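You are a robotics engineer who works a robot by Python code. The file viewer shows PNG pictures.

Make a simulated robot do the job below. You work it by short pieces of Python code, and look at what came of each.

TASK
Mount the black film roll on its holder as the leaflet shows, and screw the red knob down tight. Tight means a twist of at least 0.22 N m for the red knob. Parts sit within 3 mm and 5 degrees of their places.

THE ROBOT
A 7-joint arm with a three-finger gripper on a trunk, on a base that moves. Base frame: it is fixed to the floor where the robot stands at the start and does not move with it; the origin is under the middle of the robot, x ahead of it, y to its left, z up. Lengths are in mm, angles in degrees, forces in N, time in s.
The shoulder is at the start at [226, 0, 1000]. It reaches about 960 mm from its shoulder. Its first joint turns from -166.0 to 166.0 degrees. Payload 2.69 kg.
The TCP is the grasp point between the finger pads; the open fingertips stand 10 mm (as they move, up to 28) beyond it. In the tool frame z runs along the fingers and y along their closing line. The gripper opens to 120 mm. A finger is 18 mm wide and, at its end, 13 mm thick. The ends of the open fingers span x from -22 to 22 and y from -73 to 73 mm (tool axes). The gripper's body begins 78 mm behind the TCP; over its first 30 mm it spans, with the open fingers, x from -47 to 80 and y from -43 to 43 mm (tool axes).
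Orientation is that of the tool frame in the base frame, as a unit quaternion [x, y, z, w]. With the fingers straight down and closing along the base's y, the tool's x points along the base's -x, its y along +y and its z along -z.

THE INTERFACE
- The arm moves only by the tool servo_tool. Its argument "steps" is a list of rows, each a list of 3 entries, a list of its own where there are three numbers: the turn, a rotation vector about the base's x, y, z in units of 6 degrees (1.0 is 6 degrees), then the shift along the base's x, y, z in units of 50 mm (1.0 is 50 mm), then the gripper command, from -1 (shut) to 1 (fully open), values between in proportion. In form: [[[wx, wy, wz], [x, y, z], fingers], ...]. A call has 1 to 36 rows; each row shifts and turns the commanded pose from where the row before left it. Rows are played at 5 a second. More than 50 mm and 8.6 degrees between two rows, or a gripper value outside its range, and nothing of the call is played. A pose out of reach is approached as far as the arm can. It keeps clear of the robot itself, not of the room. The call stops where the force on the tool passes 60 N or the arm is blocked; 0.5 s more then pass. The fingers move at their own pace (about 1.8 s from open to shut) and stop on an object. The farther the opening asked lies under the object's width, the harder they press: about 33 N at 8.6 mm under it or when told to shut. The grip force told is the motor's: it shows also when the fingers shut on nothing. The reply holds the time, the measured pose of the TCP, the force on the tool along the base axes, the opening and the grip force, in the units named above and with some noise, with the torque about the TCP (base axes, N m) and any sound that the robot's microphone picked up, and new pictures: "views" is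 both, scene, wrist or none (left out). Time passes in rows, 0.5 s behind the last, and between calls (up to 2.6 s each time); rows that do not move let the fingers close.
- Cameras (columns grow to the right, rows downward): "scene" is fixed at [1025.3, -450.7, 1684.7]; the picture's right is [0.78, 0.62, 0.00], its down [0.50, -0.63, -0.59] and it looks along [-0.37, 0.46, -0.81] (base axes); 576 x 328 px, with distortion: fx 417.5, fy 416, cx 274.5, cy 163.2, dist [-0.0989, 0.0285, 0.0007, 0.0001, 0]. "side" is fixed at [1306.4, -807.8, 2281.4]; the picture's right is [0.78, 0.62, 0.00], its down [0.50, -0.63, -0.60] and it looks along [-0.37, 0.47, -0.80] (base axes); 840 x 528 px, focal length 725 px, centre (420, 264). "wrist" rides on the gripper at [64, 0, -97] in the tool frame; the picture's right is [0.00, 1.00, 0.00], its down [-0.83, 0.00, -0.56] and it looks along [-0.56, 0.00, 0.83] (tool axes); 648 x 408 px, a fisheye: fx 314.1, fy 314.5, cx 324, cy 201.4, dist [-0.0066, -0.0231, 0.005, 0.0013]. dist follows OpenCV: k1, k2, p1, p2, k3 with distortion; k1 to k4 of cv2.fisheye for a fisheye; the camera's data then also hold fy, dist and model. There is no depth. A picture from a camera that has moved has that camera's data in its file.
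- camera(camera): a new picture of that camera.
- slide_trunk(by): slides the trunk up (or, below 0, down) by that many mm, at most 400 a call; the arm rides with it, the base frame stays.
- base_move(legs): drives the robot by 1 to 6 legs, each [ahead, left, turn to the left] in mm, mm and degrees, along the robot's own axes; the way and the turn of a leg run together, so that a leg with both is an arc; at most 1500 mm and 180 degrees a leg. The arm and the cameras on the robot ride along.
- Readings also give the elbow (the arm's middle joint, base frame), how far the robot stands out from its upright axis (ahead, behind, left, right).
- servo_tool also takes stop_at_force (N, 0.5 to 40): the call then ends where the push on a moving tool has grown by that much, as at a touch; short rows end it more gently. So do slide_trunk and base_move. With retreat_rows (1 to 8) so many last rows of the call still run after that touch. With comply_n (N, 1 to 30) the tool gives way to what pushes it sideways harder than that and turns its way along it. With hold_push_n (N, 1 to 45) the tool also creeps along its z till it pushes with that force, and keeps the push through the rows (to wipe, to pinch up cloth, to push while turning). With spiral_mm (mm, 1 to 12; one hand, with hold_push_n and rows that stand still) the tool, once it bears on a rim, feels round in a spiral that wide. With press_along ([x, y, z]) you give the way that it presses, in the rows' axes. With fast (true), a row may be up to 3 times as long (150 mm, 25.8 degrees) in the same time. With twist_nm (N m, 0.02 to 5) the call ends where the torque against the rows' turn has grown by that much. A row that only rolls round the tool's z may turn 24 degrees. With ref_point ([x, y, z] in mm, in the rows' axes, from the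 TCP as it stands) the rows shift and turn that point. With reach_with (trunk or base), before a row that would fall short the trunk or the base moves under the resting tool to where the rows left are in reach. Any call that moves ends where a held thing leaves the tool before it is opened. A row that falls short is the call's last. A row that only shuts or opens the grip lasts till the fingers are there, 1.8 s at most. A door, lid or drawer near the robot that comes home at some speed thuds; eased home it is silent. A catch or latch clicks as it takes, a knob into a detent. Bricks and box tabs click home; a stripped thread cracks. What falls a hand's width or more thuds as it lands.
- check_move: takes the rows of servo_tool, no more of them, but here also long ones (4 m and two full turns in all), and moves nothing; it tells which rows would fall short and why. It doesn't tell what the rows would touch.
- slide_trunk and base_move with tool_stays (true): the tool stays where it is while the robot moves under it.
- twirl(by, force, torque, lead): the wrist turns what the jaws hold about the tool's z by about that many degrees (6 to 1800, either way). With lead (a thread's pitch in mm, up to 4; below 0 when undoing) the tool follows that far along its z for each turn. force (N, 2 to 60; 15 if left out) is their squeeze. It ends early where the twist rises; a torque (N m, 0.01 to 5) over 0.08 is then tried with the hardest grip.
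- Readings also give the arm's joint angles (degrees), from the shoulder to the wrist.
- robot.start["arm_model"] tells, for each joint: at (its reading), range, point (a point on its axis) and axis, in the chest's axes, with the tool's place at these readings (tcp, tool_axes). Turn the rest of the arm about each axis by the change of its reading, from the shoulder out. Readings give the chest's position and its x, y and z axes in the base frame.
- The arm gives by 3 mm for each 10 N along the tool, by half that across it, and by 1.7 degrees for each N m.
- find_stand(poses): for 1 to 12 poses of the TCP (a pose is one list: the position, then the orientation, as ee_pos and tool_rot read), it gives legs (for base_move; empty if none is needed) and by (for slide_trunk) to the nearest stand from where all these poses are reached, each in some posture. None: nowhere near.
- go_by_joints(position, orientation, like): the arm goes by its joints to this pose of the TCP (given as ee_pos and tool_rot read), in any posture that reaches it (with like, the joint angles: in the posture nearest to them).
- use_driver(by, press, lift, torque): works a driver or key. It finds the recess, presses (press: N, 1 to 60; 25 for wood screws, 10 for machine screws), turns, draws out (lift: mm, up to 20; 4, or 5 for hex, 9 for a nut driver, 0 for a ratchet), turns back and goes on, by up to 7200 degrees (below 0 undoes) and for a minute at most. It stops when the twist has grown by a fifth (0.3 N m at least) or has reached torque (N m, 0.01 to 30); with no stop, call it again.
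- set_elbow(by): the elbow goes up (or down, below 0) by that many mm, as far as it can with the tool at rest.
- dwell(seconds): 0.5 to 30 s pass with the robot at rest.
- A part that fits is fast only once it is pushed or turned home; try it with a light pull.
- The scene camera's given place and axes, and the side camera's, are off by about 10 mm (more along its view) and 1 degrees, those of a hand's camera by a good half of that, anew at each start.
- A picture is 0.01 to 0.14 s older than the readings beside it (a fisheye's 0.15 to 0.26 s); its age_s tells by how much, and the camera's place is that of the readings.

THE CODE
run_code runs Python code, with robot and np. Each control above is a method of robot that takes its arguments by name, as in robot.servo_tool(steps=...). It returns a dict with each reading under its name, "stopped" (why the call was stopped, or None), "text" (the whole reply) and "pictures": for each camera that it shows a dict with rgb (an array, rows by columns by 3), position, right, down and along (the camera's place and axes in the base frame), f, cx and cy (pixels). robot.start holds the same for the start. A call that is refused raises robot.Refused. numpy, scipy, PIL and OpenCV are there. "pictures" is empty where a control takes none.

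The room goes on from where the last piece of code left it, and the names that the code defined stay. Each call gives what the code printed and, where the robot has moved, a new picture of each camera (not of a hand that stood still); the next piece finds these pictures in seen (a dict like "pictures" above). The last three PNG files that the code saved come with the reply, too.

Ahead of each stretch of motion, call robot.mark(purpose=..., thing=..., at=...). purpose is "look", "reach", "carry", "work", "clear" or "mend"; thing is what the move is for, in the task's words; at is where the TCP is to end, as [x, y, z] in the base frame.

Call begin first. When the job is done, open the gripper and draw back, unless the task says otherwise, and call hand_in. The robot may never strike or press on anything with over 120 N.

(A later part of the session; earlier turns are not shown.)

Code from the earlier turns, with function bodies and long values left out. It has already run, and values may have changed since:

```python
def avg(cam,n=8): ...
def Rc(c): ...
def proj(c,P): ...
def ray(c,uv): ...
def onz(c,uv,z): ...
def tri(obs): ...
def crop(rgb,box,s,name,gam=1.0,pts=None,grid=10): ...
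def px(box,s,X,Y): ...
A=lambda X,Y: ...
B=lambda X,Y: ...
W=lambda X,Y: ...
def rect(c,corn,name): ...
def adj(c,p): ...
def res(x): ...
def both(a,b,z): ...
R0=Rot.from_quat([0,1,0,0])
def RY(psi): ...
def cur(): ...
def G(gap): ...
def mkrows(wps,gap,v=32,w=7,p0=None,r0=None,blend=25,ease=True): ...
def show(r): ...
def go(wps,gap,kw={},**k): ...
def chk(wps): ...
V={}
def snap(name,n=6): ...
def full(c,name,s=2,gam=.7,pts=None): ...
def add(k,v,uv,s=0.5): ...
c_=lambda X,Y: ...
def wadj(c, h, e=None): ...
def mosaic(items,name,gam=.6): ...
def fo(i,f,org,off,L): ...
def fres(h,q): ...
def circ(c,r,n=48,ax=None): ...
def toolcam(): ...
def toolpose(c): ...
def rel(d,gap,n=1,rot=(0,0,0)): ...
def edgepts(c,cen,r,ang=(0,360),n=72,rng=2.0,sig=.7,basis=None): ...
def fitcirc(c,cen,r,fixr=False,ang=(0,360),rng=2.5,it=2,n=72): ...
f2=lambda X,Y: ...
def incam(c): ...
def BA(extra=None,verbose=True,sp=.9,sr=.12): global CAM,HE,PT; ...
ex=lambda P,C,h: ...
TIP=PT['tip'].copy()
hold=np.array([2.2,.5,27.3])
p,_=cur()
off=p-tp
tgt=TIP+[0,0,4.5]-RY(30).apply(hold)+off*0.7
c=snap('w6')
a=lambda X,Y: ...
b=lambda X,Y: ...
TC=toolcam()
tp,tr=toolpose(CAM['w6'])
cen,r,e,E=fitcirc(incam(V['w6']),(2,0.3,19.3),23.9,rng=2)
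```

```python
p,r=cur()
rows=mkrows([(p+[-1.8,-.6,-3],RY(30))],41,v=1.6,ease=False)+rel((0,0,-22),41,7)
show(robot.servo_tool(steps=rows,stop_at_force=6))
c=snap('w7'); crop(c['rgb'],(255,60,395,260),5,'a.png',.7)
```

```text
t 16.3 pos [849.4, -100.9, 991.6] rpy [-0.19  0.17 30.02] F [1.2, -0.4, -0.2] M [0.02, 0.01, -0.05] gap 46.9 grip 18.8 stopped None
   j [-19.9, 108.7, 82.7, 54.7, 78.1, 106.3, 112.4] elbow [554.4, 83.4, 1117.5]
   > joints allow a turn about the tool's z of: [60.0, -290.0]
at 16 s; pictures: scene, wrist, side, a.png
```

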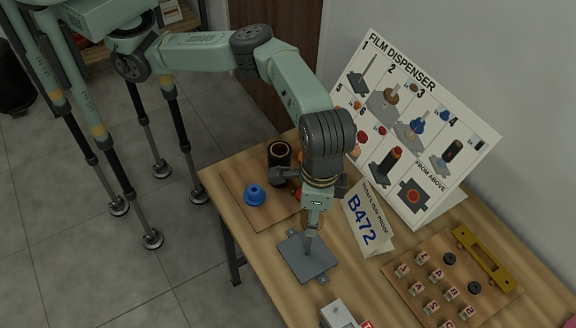

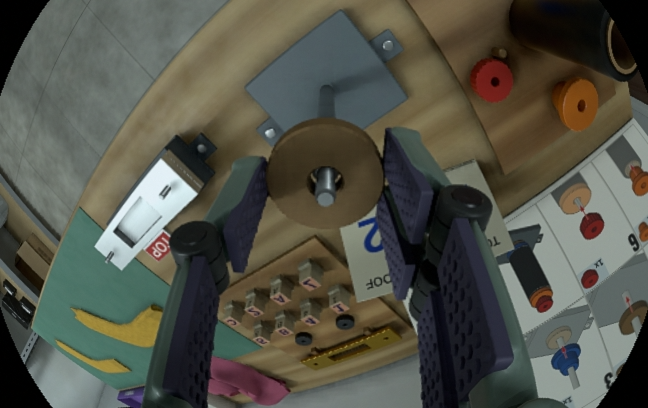

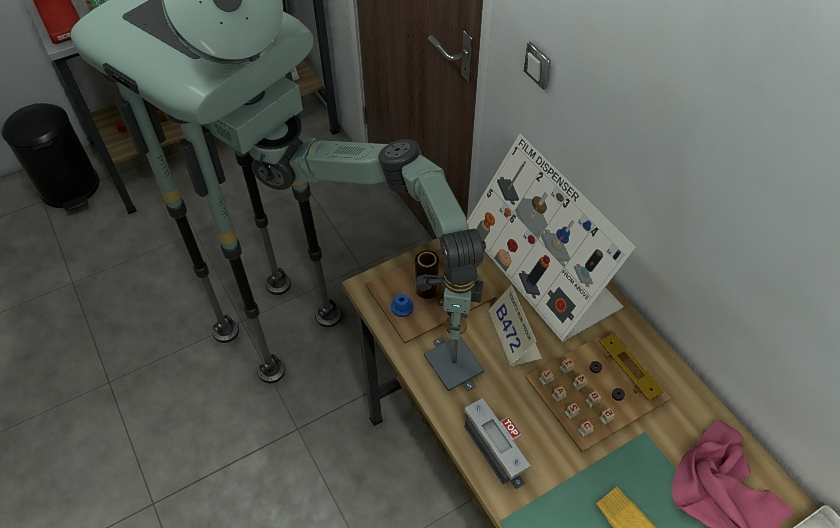

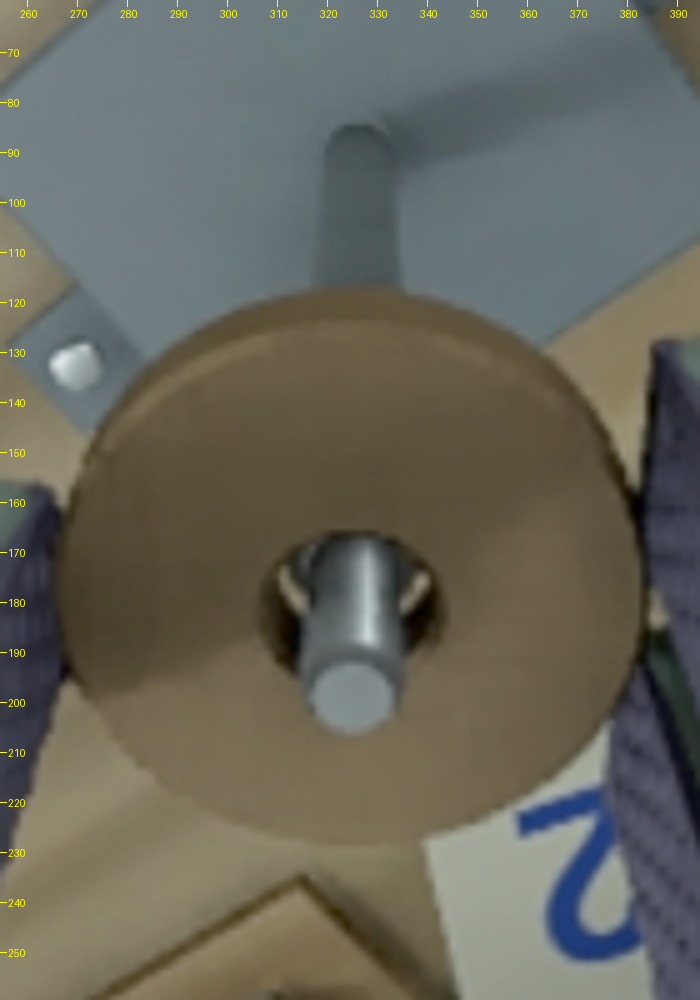

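```python
for z in (5.5,6.5,7.5): print(onz(TC,(325.0,198.8),z).round(2))
robot.mark(purpose='carry',thing='brown washer',at=[850,-101,913])
p,_=cur()
rows=rel((0,0,-12),41,5)+rel((0,0,-(p[2]-12-913)),41,14)
show(robot.servo_tool(steps=rows,stop_at_force=7,comply_n=2.5))
c=snap('w8'); full(c,'a.png')
```

```text
[2.96 0.46 5.5 ]
[2.31 0.47 6.5 ]
[1.65 0.48 7.5 ]
t 17.4 pos [849.2, -100.6, 990.9] rpy [-0.39 -0.13 29.91] F [-0.2, 0.0, 0.0] M [0.03, 0.01, 0.02] gap 46.9 grip 19.2 stopped stopped in row 4: the force on the tool changed by as much as was asked; the commanded pose now lies on the row's line, as far along as the tool got
   j [-20.3, 108.7, 82.7, 55.4, 78.2, 105.9, 112.1] elbow [556.0, 82.0, 1118.4]
   > joints allow a turn about the tool's z of: [60.0, -290.0]
   > stopped in row 4: the force on the tool changed by as much as was asked; the commanded pose now lies on the row's line, as far along as the tool got
at 17 s; pictures: scene, wrist, side, a.png
```

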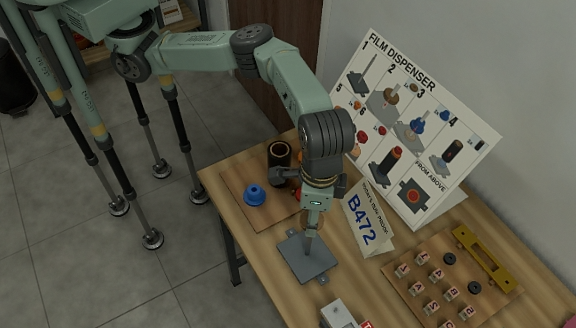

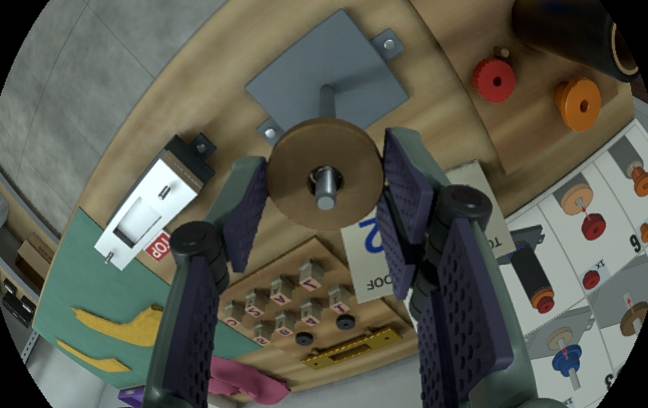

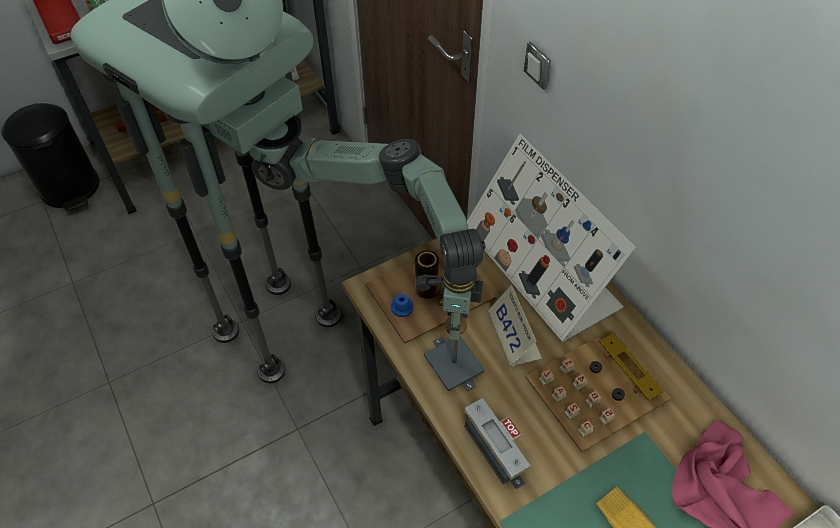

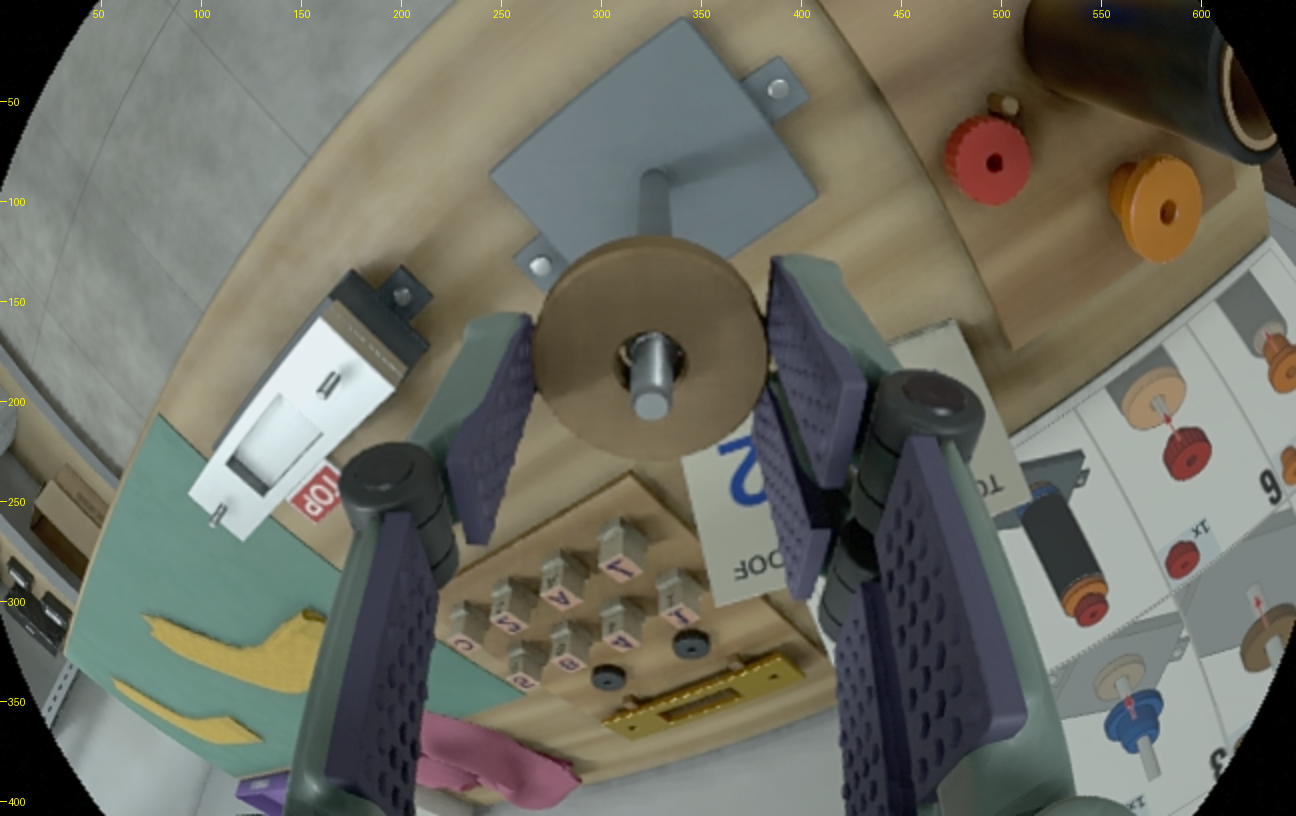

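```python
mosaic([(V['w7']['rgb'],(298,155,352,215),13),(V['w8']['rgb'],(298,155,352,215),13)],'a.png',.55)
mosaic([(V['w7']['rgb'],(260,70,390,240),6),(V['w8']['rgb'],(260,70,390,240),6)],'b.png',.6)
for v in ('w7','w8'):
    cen,r,e,E=fitcirc(incam(V[v]),(2.3,0.5,19.3),24,rng=2); print(cen.round(2),round(r,2),round(e,2))
    cen,r,e,E=fitcirc(incam(V[v]),onz(TC,(325.0,198.8) if v=='w7' else (325.5,202.3),6.5 if v=='w7' else 5),3,rng=1.5); print(cen.round(2),round(r,2),round(e,2))
```

```text
[ 2.36  0.51 19.3 ] 24.04 0.11
[2.12 0.49 6.5 ] 2.89 0.02
[ 2.23  0.45 19.3 ] 24.39 0.15
[1.48 0.57 5.  ] 2.92 0.02
at 17 s; pictures: a.png, b.png
```

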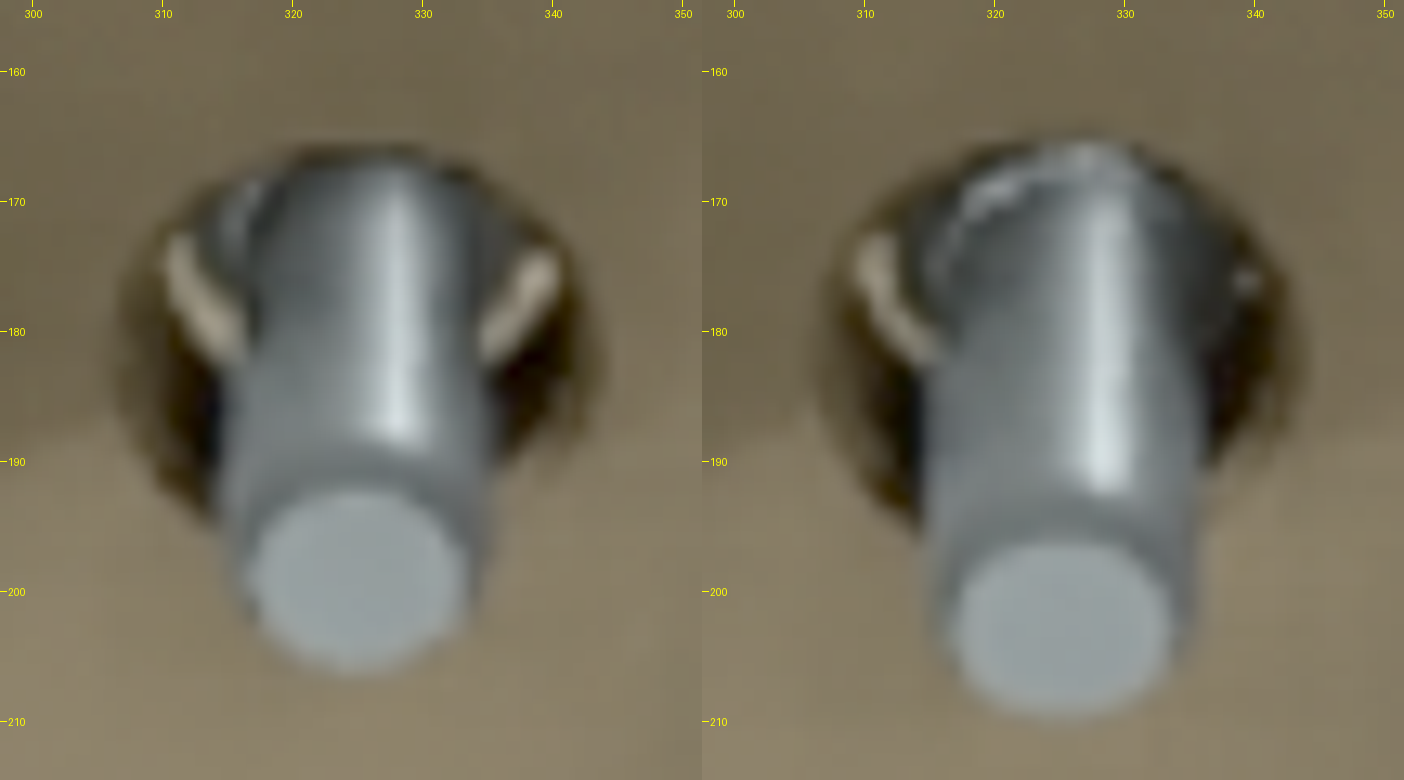

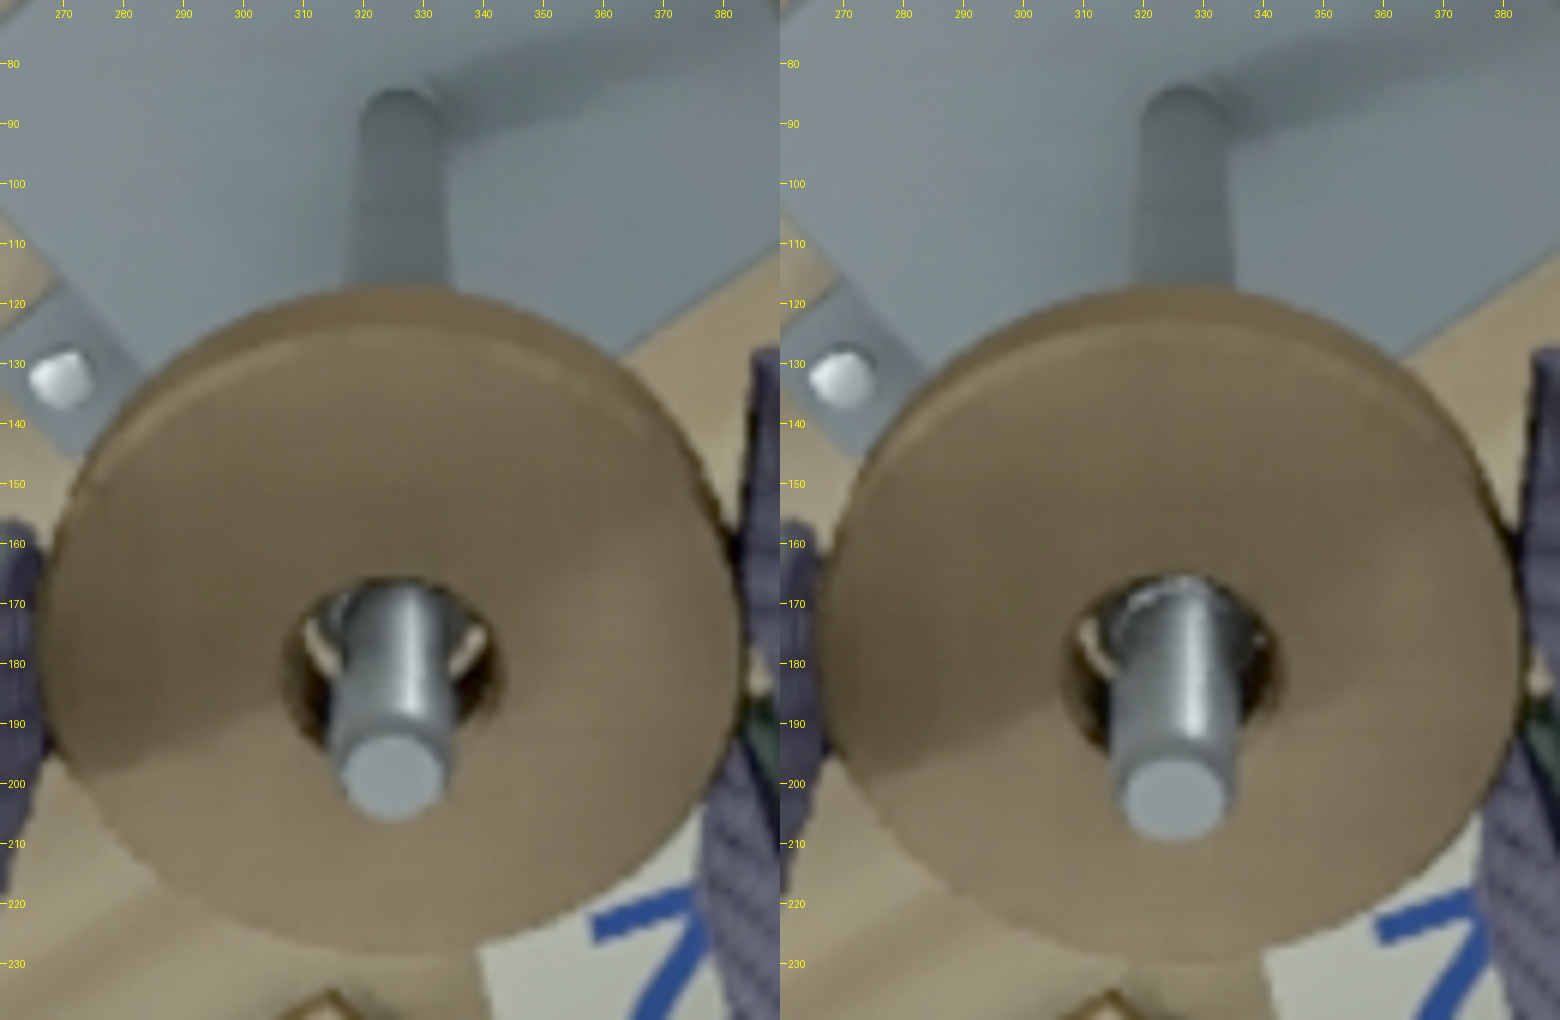

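```python
robot.mark(purpose='carry',thing='brown washer',at=[850,-101,913])
rows=rel((0.35,0.6,0),41,1)+rel((0,0,-14),41,10)
show(robot.servo_tool(steps=rows,stop_at_force=9))
c=snap('w9'); mosaic([(V['w8']['rgb'],(260,70,390,240),6),(V['w9']['rgb'],(260,70,390,240),6)],'b.png',.6)
```

```text
t 19.8 pos [851.0, -101.3, 978.4] rpy [-0.39 -0.13 29.91] F [1.5, 1.0, -0.9] M [0.01, 0.03, 0.03] gap 46.9 grip 19.0 stopped None
   j [-21.0, 107.6, 83.0, 57.0, 78.6, 104.8, 111.5] elbow [558.0, 90.0, 1110.7]
   > joints allow a turn about the tool's z of: [60.0, -290.0]
at 20 s; pictures: scene, wrist, side, b.png
```

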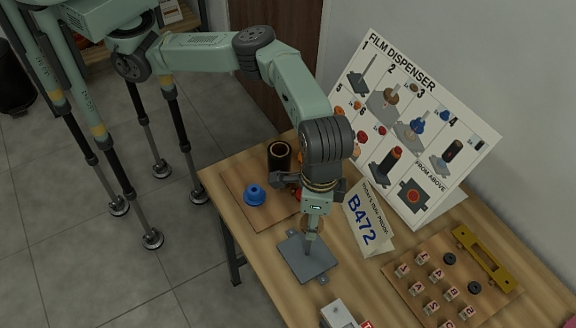

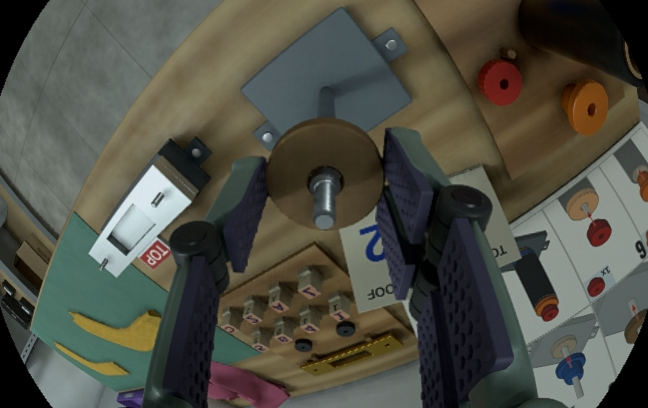

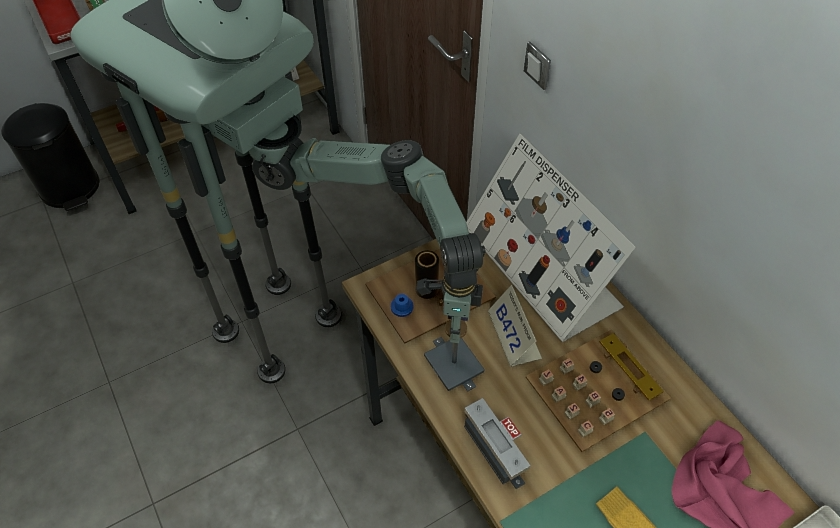

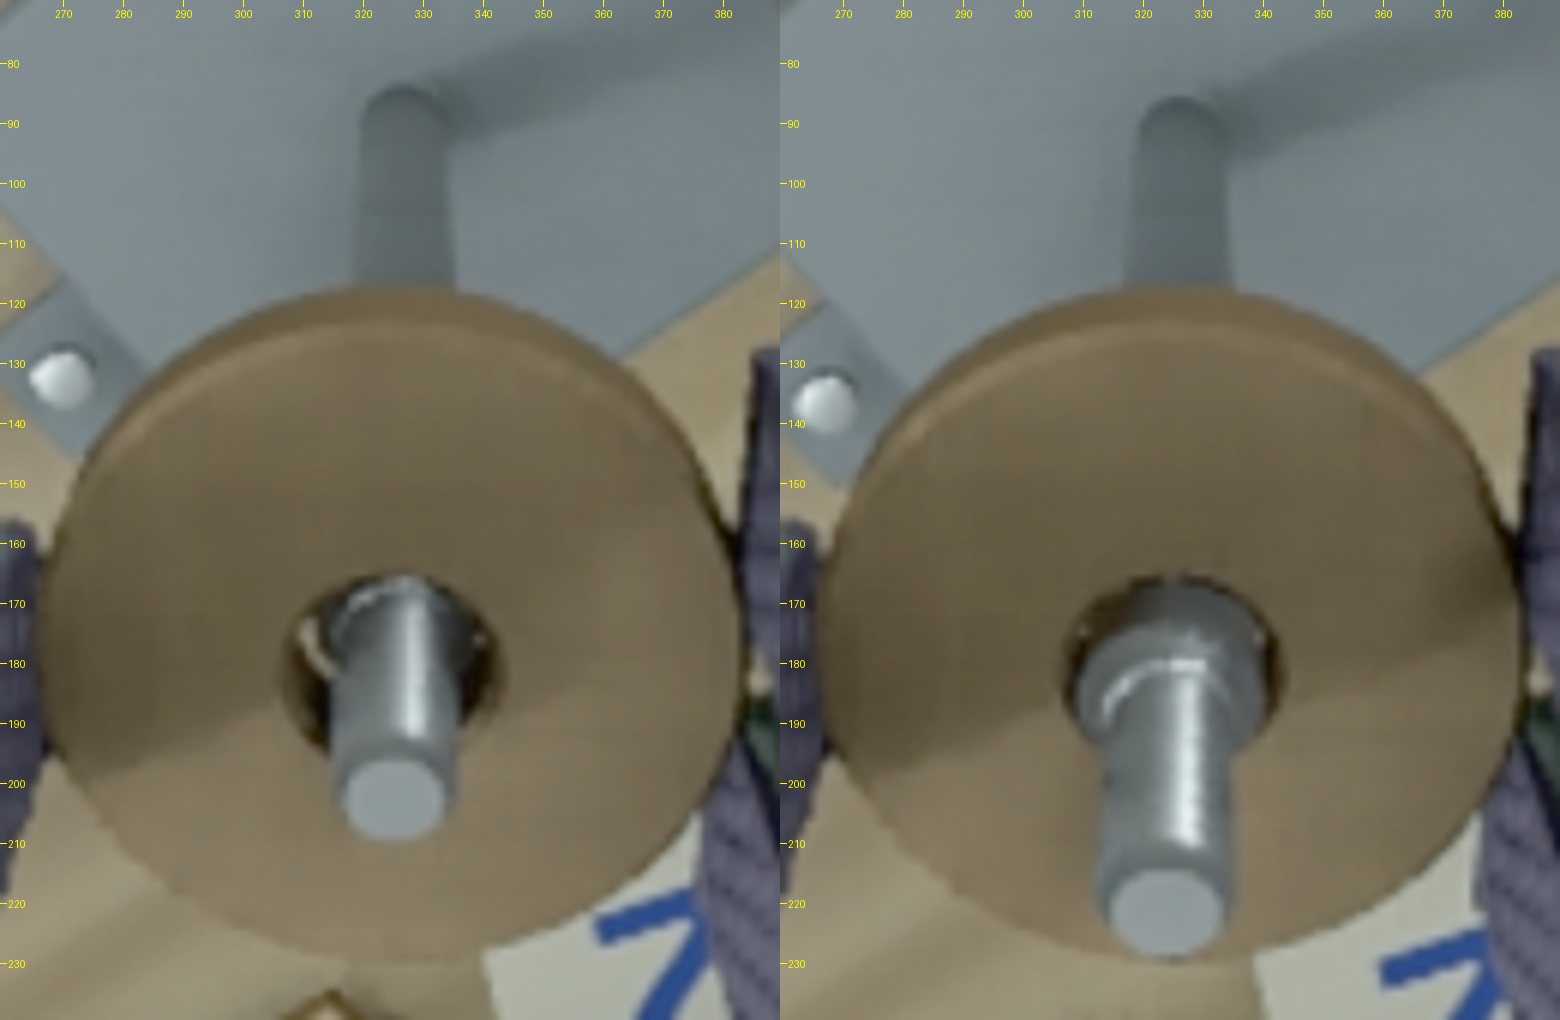

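```python
show(robot.servo_tool(steps=rel((0,0,-66),41,14),stop_at_force=8,comply_n=2.5))
c=snap('w10'); full(c,'a.png')
```

```text
t 23.1 pos [849.4, -101.5, 913.2] rpy [-0.39 -0.13 29.91] F [1.7, 0.5, 0.0] M [0.0, -0.01, -0.01] gap 46.9 grip 18.9 stopped None
   j [-23.8, 102.5, 85.1, 63.9, 80.7, 99.4, 108.7] elbow [562.6, 108.7, 1083.0]
   > joints allow a turn about the tool's z of: [60.0, -290.0]
at 23 s; pictures: scene, wrist, side, a.png
```

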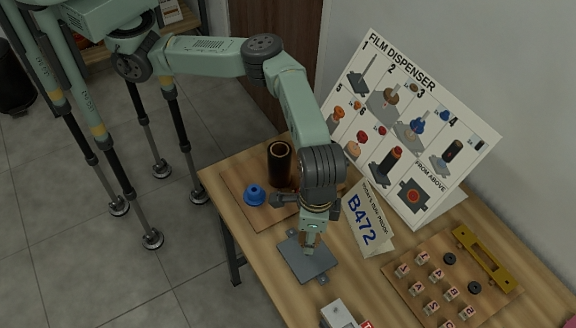

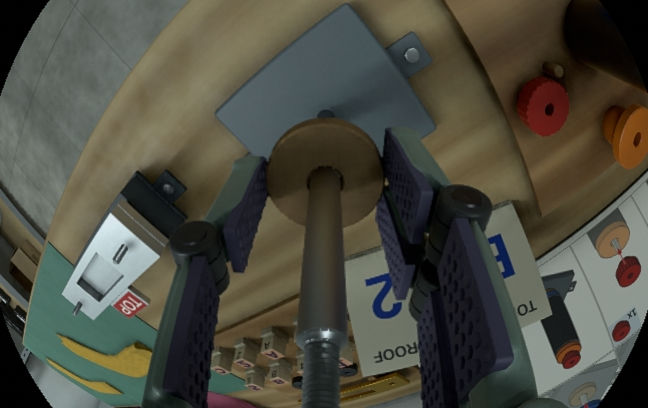

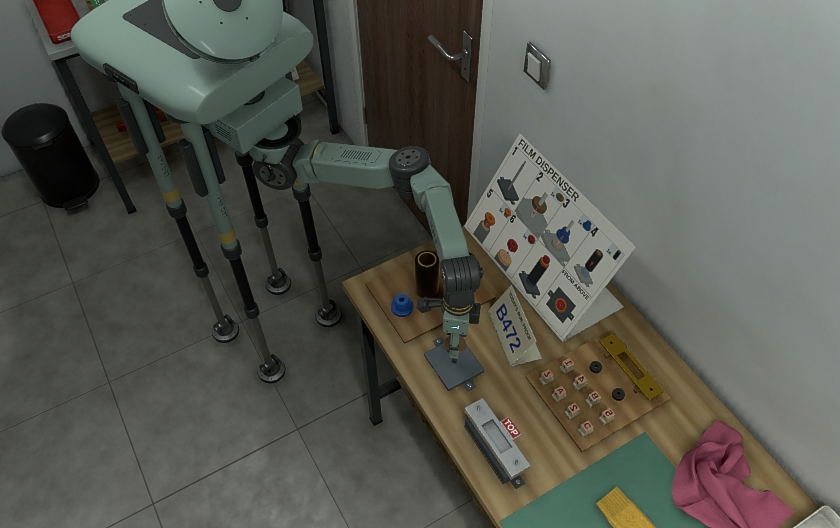

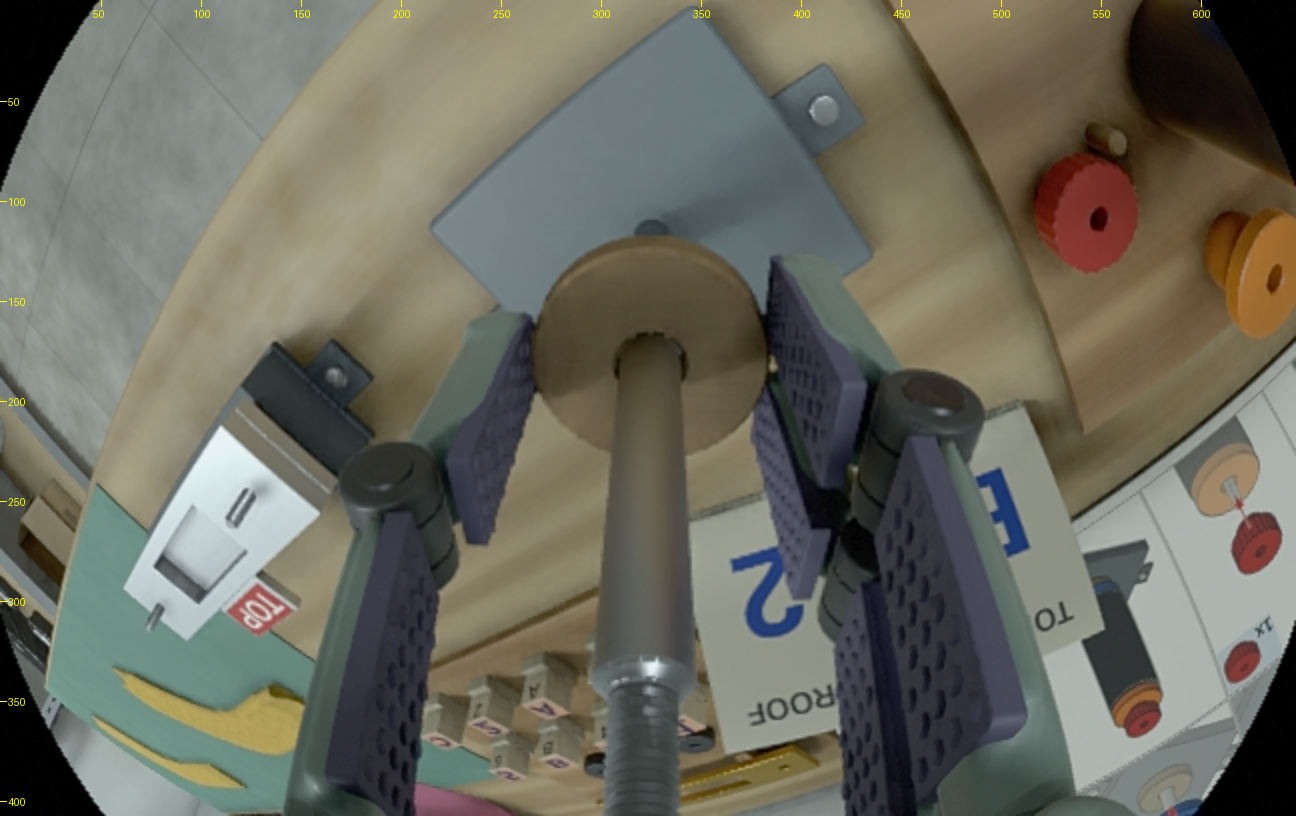

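```python
robot.mark(purpose='clear',thing='brown washer',at=[810,-122,965])
p,r=cur()
rows=rel((0,0,0),58,3)
rows+=mkrows([(p+[-12,-7,25],RY(30)),(p+[-50,-27,50],RY(30))],58,v=22,blend=15)
show(robot.servo_tool(steps=rows))
c=snap('w11'); full(c,'a.png')
```

```text
t 25.7 pos [799.5, -126.9, 962.4] rpy [ 0.08 -0.14 29.91] F [-0.5, -0.1, -0.1] M [0.01, 0.0, -0.03] gap 58.2 grip 0.1 stopped None
   j [-26.0, 106.8, 81.2, 73.3, 76.2, 102.9, 99.9] elbow [550.6, 120.4, 1110.6]
   > joints allow a turn about the tool's z of: [70.0, -280.0]
at 26 s; pictures: scene, wrist, side, a.png
```

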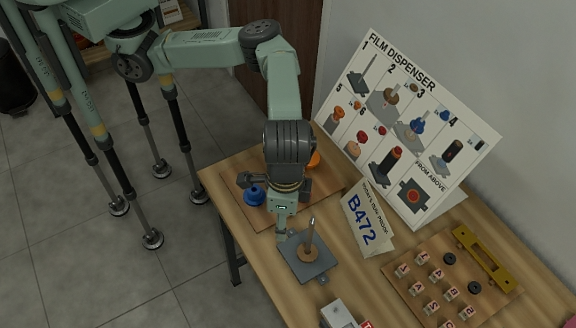

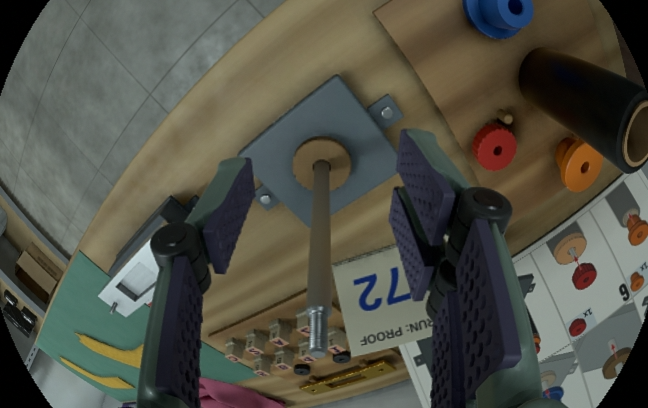

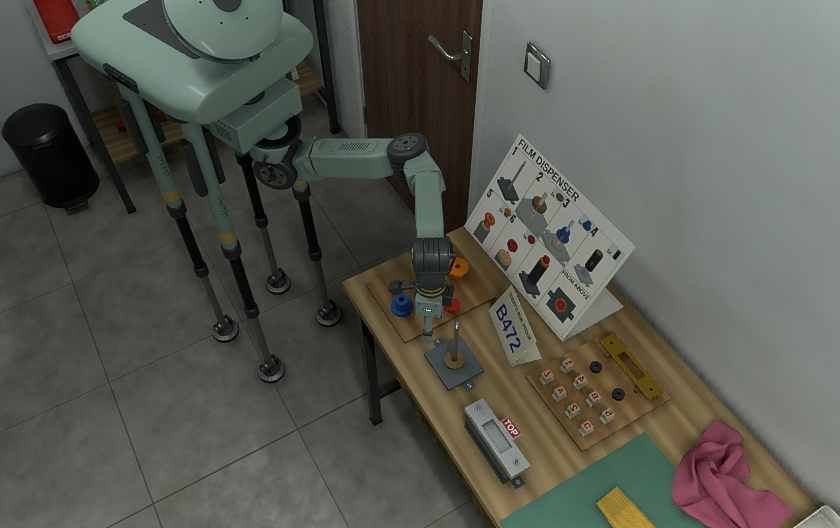

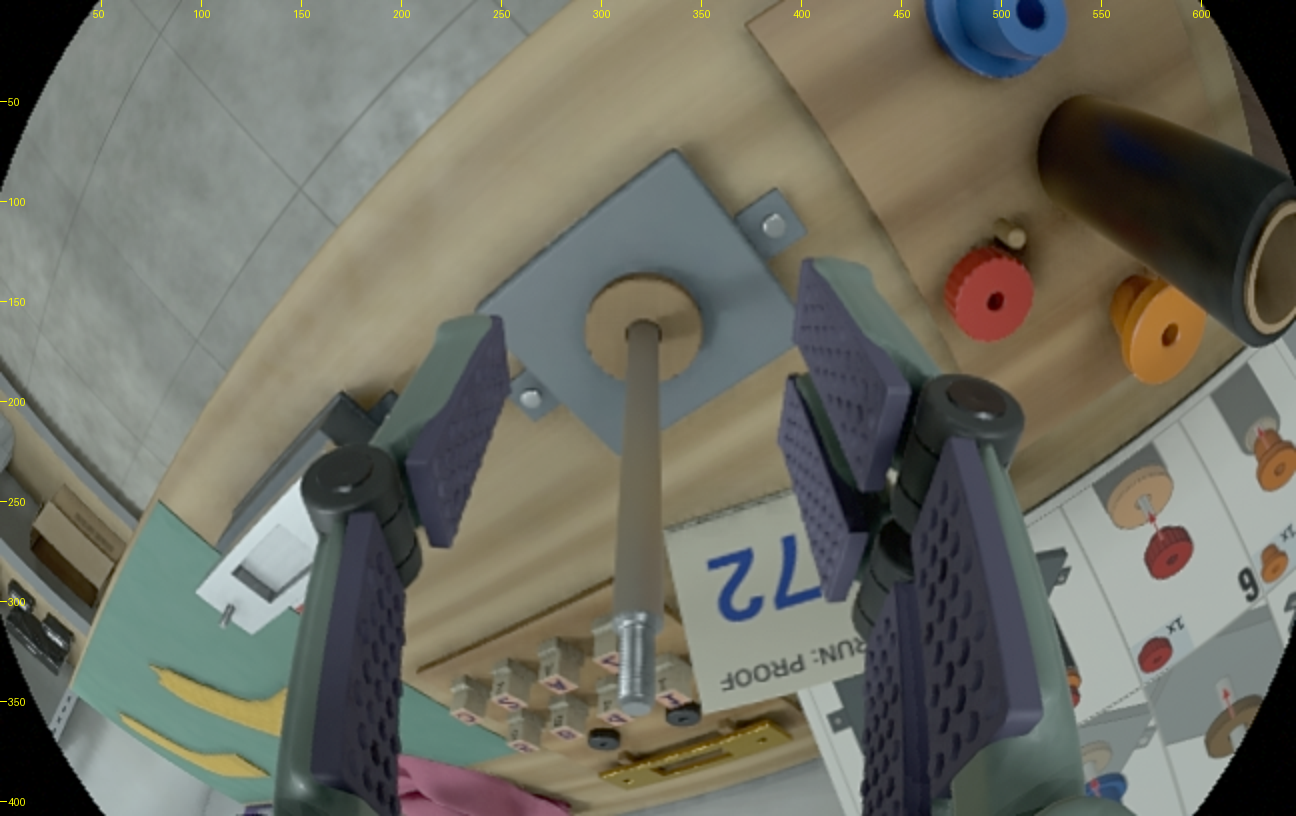

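```python
robot.mark(purpose='reach',thing='blue cone',at=[658,-59,860])
go([((680,-78,935),RY(53)),((658,-59,892),RY(55))],lambda s:58-12*s,blend=25)
c=snap('w12'); full(c,'a.png')
```

```text
t 28.0 pos [659.0, -59.7, 891.6] rpy [-0.25  0.26 55.18] F [-1.3, 0.2, -0.8] M [-0.01, 0.01, -0.02] gap 46.2 grip 0.1 stopped None
   j [-51.2, 103.4, 79.2, 113.5, 73.3, 93.9, 60.7] elbow [472.0, 250.4, 1090.3]
   > joints allow a turn about the tool's z of: [110.0, -240.0]
at 28 s; pictures: scene, wrist, side, a.png
```

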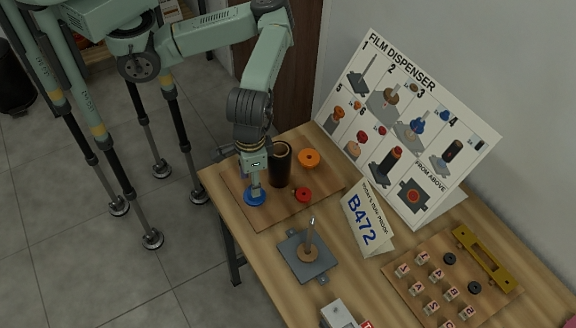

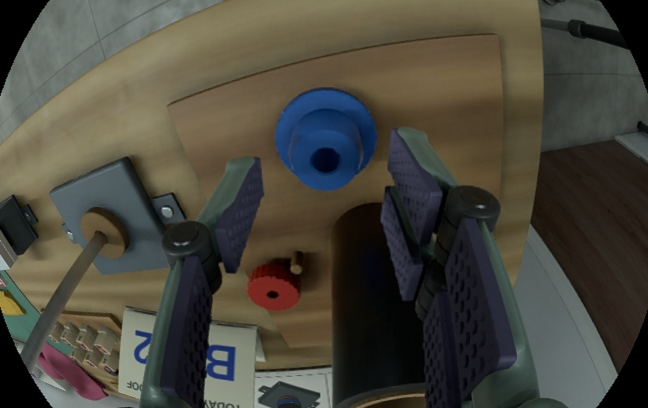

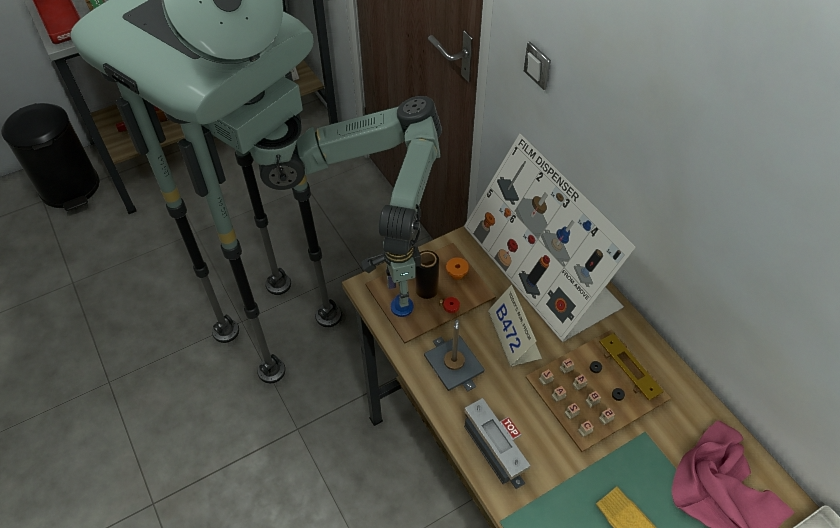

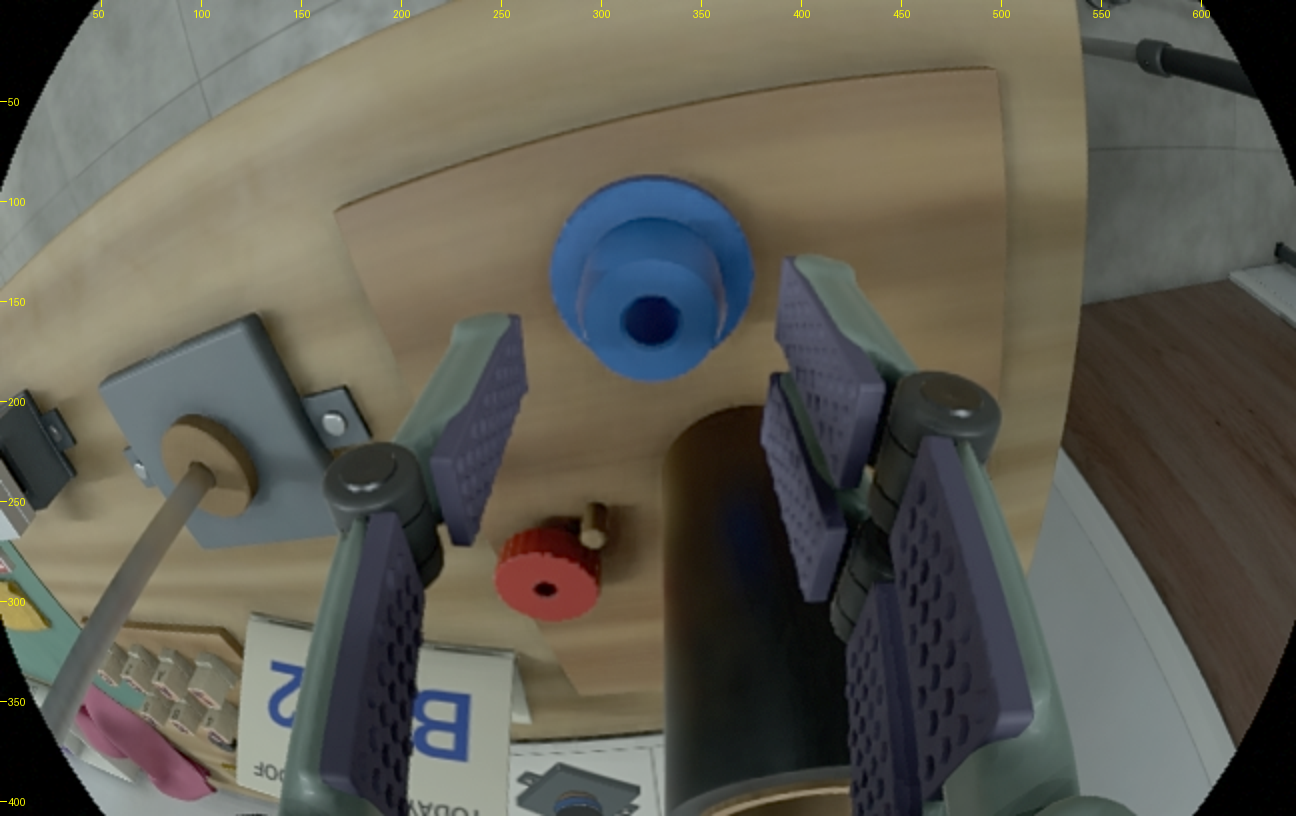

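```python
def refine(c,uv,r=4,dark=True):
    g=c['rgb'].astype(float).sum(2); uv=np.array(uv,float)
    for _ in range(3):
        y,x=np.mgrid[:g.shape[0],:g.shape[1]]; m=np.hypot(x-uv[0],y-uv[1])<r
        v=g[m]*(-1 if dark else 1); t=(np.percentile(v,8)+np.percentile(v,92))/2; w=np.clip((v-t)/(v.max()-t+1e-6)*2+.5,0,1)
        uv=np.array([(x[m]*w).sum(),(y[m]*w).sum()])/w.sum()
    return uv
add('tip','w11',f2(635.5,708),.5); add('plate L','w11',f2(675,152),.7); add('screw','w11',f2(774,226)); add('red top','w11',refine(V['w11'],f2(995,301),7)); add('brass','w11',f2(1016,237)); add('orange','w11',f2(1171,335),.8); add('board c1','w11',f2(746,25),.8); add('blue top','w11',f2(1031,13),.8)
add('screw2','w11',f2(531,398)); add('screw2','w6',px((240,0),6,193,725))
add('blue top','w12',f2(652,322),.5); add('board c1','w12',f2(335,212),.8); add('board c0','w12',f2(997,70),.8); add('plate L','w12',f2(246,317),.8); add('plate near','w12',f2(100,386),.8); add('plate R','w12',f2(203,548),.8)
add('screw','w12',f2(334,424)); add('red top','w12',refine(V['w12'],f2(545,589),8)); add('brass','w12',f2(593,538))
BA(ex,sr=.2); TC=toolcam()
tp,tr=toolpose(CAM['w12']); bt=tr.inv().apply(PT['blue top']-tp); print('blue in tool',bt,(tr*R0.inv()).as_euler('xyz',degrees=True))
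c=incam(V['w12']); Es=[]
for z,r,ang in [(bt[2],6.5,(0,360)),(bt[2],15,(100,260)),(bt[2]+30,26,(-110,110)),(bt[2]+30,17,(-70,70))]:
    cen,r,e,E=fitcirc(c,(bt[0],bt[1],z),r,ang=ang,rng=3); print(cen.round(2),round(r,2),round(e,2)); Es+=list(E)
crop(c['rgb'],(265,80,385,200),8,'a.png',.55,pts=Es)
```

```text
cost 45.4 HE [-0.89 -5.68  6.91 -0.23  0.14  0.28] [0.39 0.73 1.42 0.15 0.12 0.06]
w0 [ 0.57 -0.23  0.08 -0.25 -0.18 -0.  ] tcp [ 444.3 -229.7 1000.3] read [ 442.9 -228.4  999.1]
w1 [ 0.4  -0.1  -0.06 -0.04 -0.04 -0.05] tcp [556.6 -65.  965.2] read [556.4 -64.8 966.3]
w11 [ 1.48  0.81 -1.92  0.04 -0.25 -0.07] tcp [ 801.5 -126.3  959.9] read [ 799.5 -126.9  962.4]
w12 [-0.69 -0.19  0.81 -0.02  0.07 -0.08] tcp [657.9 -59.5 888.9] read [659.  -59.7 891.6]
w2 [-0.79 -0.93  1.28 -0.03 -0.04 -0.1 ] tcp [585.8 -24.8 880. ] read [587.  -24.1 878.5]
w3 [ 0.45  0.59 -1.95 -0.    0.05  0.09] tcp [587.7 -25.2 835.5] read [589.5 -24.7 838.4]
w5 [-0.14  0.28  0.25  0.08  0.28 -0.05] tcp [ 796.  -120.4 1038. ] read [ 797.2 -119.6 1040.5]
w6 [-1.36 -0.19  0.78 -0.03  0.26  0.01] tcp [ 851.9 -100.8 1017.3] read [ 852.6 -100.  1018.2]
blue top [657.7 -59.  845.6] [0.9 0.7 1.4] {}
red top [753.7  13.  831.1] [1.  0.8 1.4] {}
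brass [726.8   5.9 824.7] [1.  0.9 1.4] {}
board c1 [ 724.5 -130.7  807.4] [1.  0.8 1.3] {'w0': [-0.4, 1.1]}
board c0 [538.9 -58.5 807.4] [1.  0.7 1.3] {'w2': [0.1, -1.5], 'w3': [-0.3, 1.0]}
rod base [ 848.  -101.9  811.2] [1.1 0.9 1.5] {'w0': [-0.5, -2.7], 'w1': [0.9, -1.4]}
plate L [ 780.4 -128.   810.9] [1.  0.8 1.4] {'w1': [-1.2, 0.3], 'w2': [-0.4, -0.9], 'w12': [-0.5, 2.3]}
plate near [ 880.3 -166.5  810.9] [1.2 0.9 1.5] {'w0': [-0.2, 0.9]}
screw [785.8 -78.1 807.8] [1.  0.8 1.5] {}
washer [587.9 -24.2 815.6] [1.  0.8 1.3] {}
orange [703.3 104.5 845.2] [1.  1.  1.4] {}
roll top [672.7  20.3 933.2] [1.  1.  1.5] {}
plate far [815.6 -37.2 811.3] [1.1 1.  1.5] {}
plate R [915.5 -76.5 811.2] [1.4 1.1 1.5] {}
tip [ 847.8 -102.1  985. ] [1.1 0.8 1.4] {}
screw2 [ 909.9 -126.9  808. ] [2.1 1.  3.5] {}
blue in tool [-0.41660444  0.7486367  43.29652549] [-0.30223345  0.23741319 55.0784493 ]
[-0.07  0.55 43.3 ] 6.53 0.11
[-1.01  0.55 43.3 ] 15.67 0.01
[-2.06  0.72 73.3 ] 28.36 0.05
[-2.66  0.64 73.3 ] 18.97 0.03
at 28 s; pictures: a.png
```

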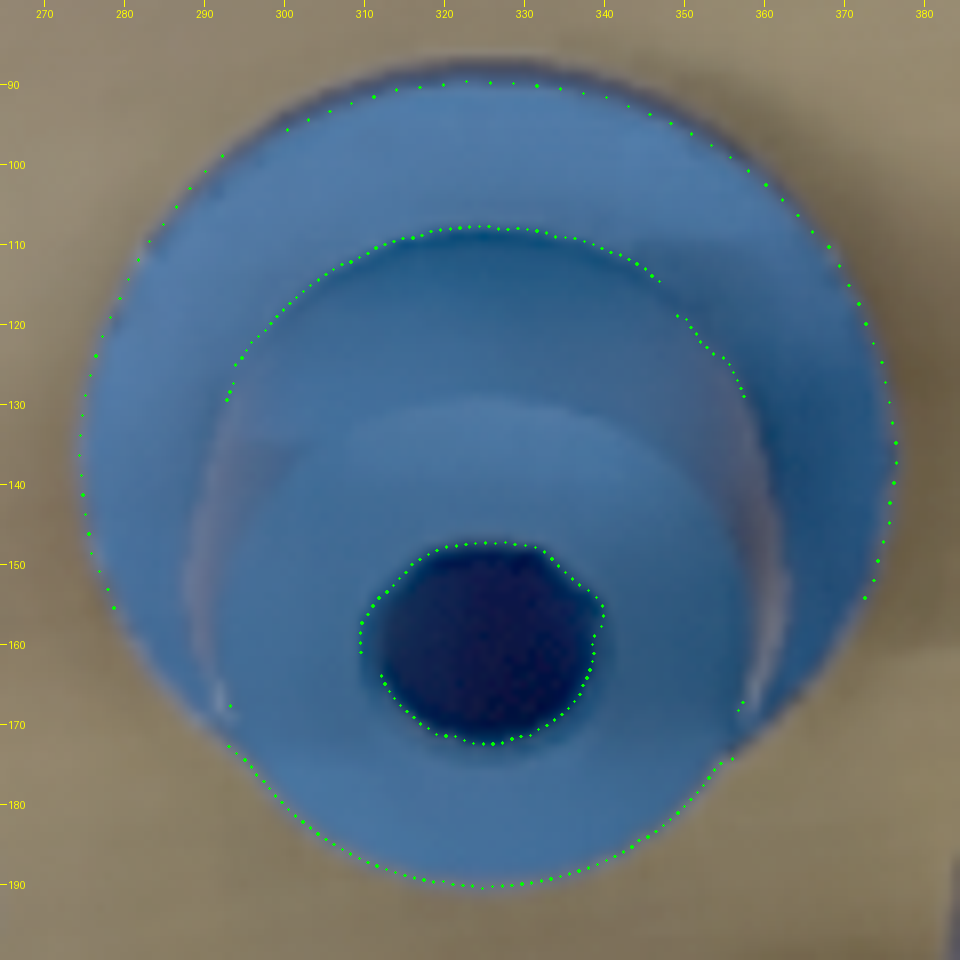

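```python
p,r=cur()
rows=mkrows([(p+[.85,1.35,-20],RY(66)),(p+[.85,1.35,-33],RY(68))],46,v=11,w=4,blend=5)
show(robot.servo_tool(steps=rows))
show(robot.servo_tool(steps=rel((0,0,0),28,3)))
c=snap('w13'); full(c,'a.png')
```

```text
t 29.4 pos [658.3, -56.9, 858.9] rpy [ 0.22  0.13 67.67] F [-0.3, 0.2, 0.5] M [-0.01, 0.04, 0.0] gap 46.2 grip 0.0 stopped None
   j [-51.3, 102.7, 83.5, 114.7, 75.6, 90.7, 48.1] elbow [470.7, 250.6, 1081.0]
   > joints allow a turn about the tool's z of: [120.0, -220.0]
t 30.8 pos [658.2, -57.0, 859.0] rpy [ 0.22  0.13 67.67] F [-0.2, 0.0, -0.7] M [-0.02, 0.05, -0.02] gap 36.0 grip 23.2 stopped None
   j [-51.2, 102.7, 83.5, 114.6, 75.6, 90.7, 48.1] elbow [470.7, 250.6, 1081.0]
   > mean force: [0.16, -0.08, -0.22]
   > joints allow a turn about the tool's z of: [120.0, -220.0]
at 31 s; pictures: scene, wrist, side, a.png
```

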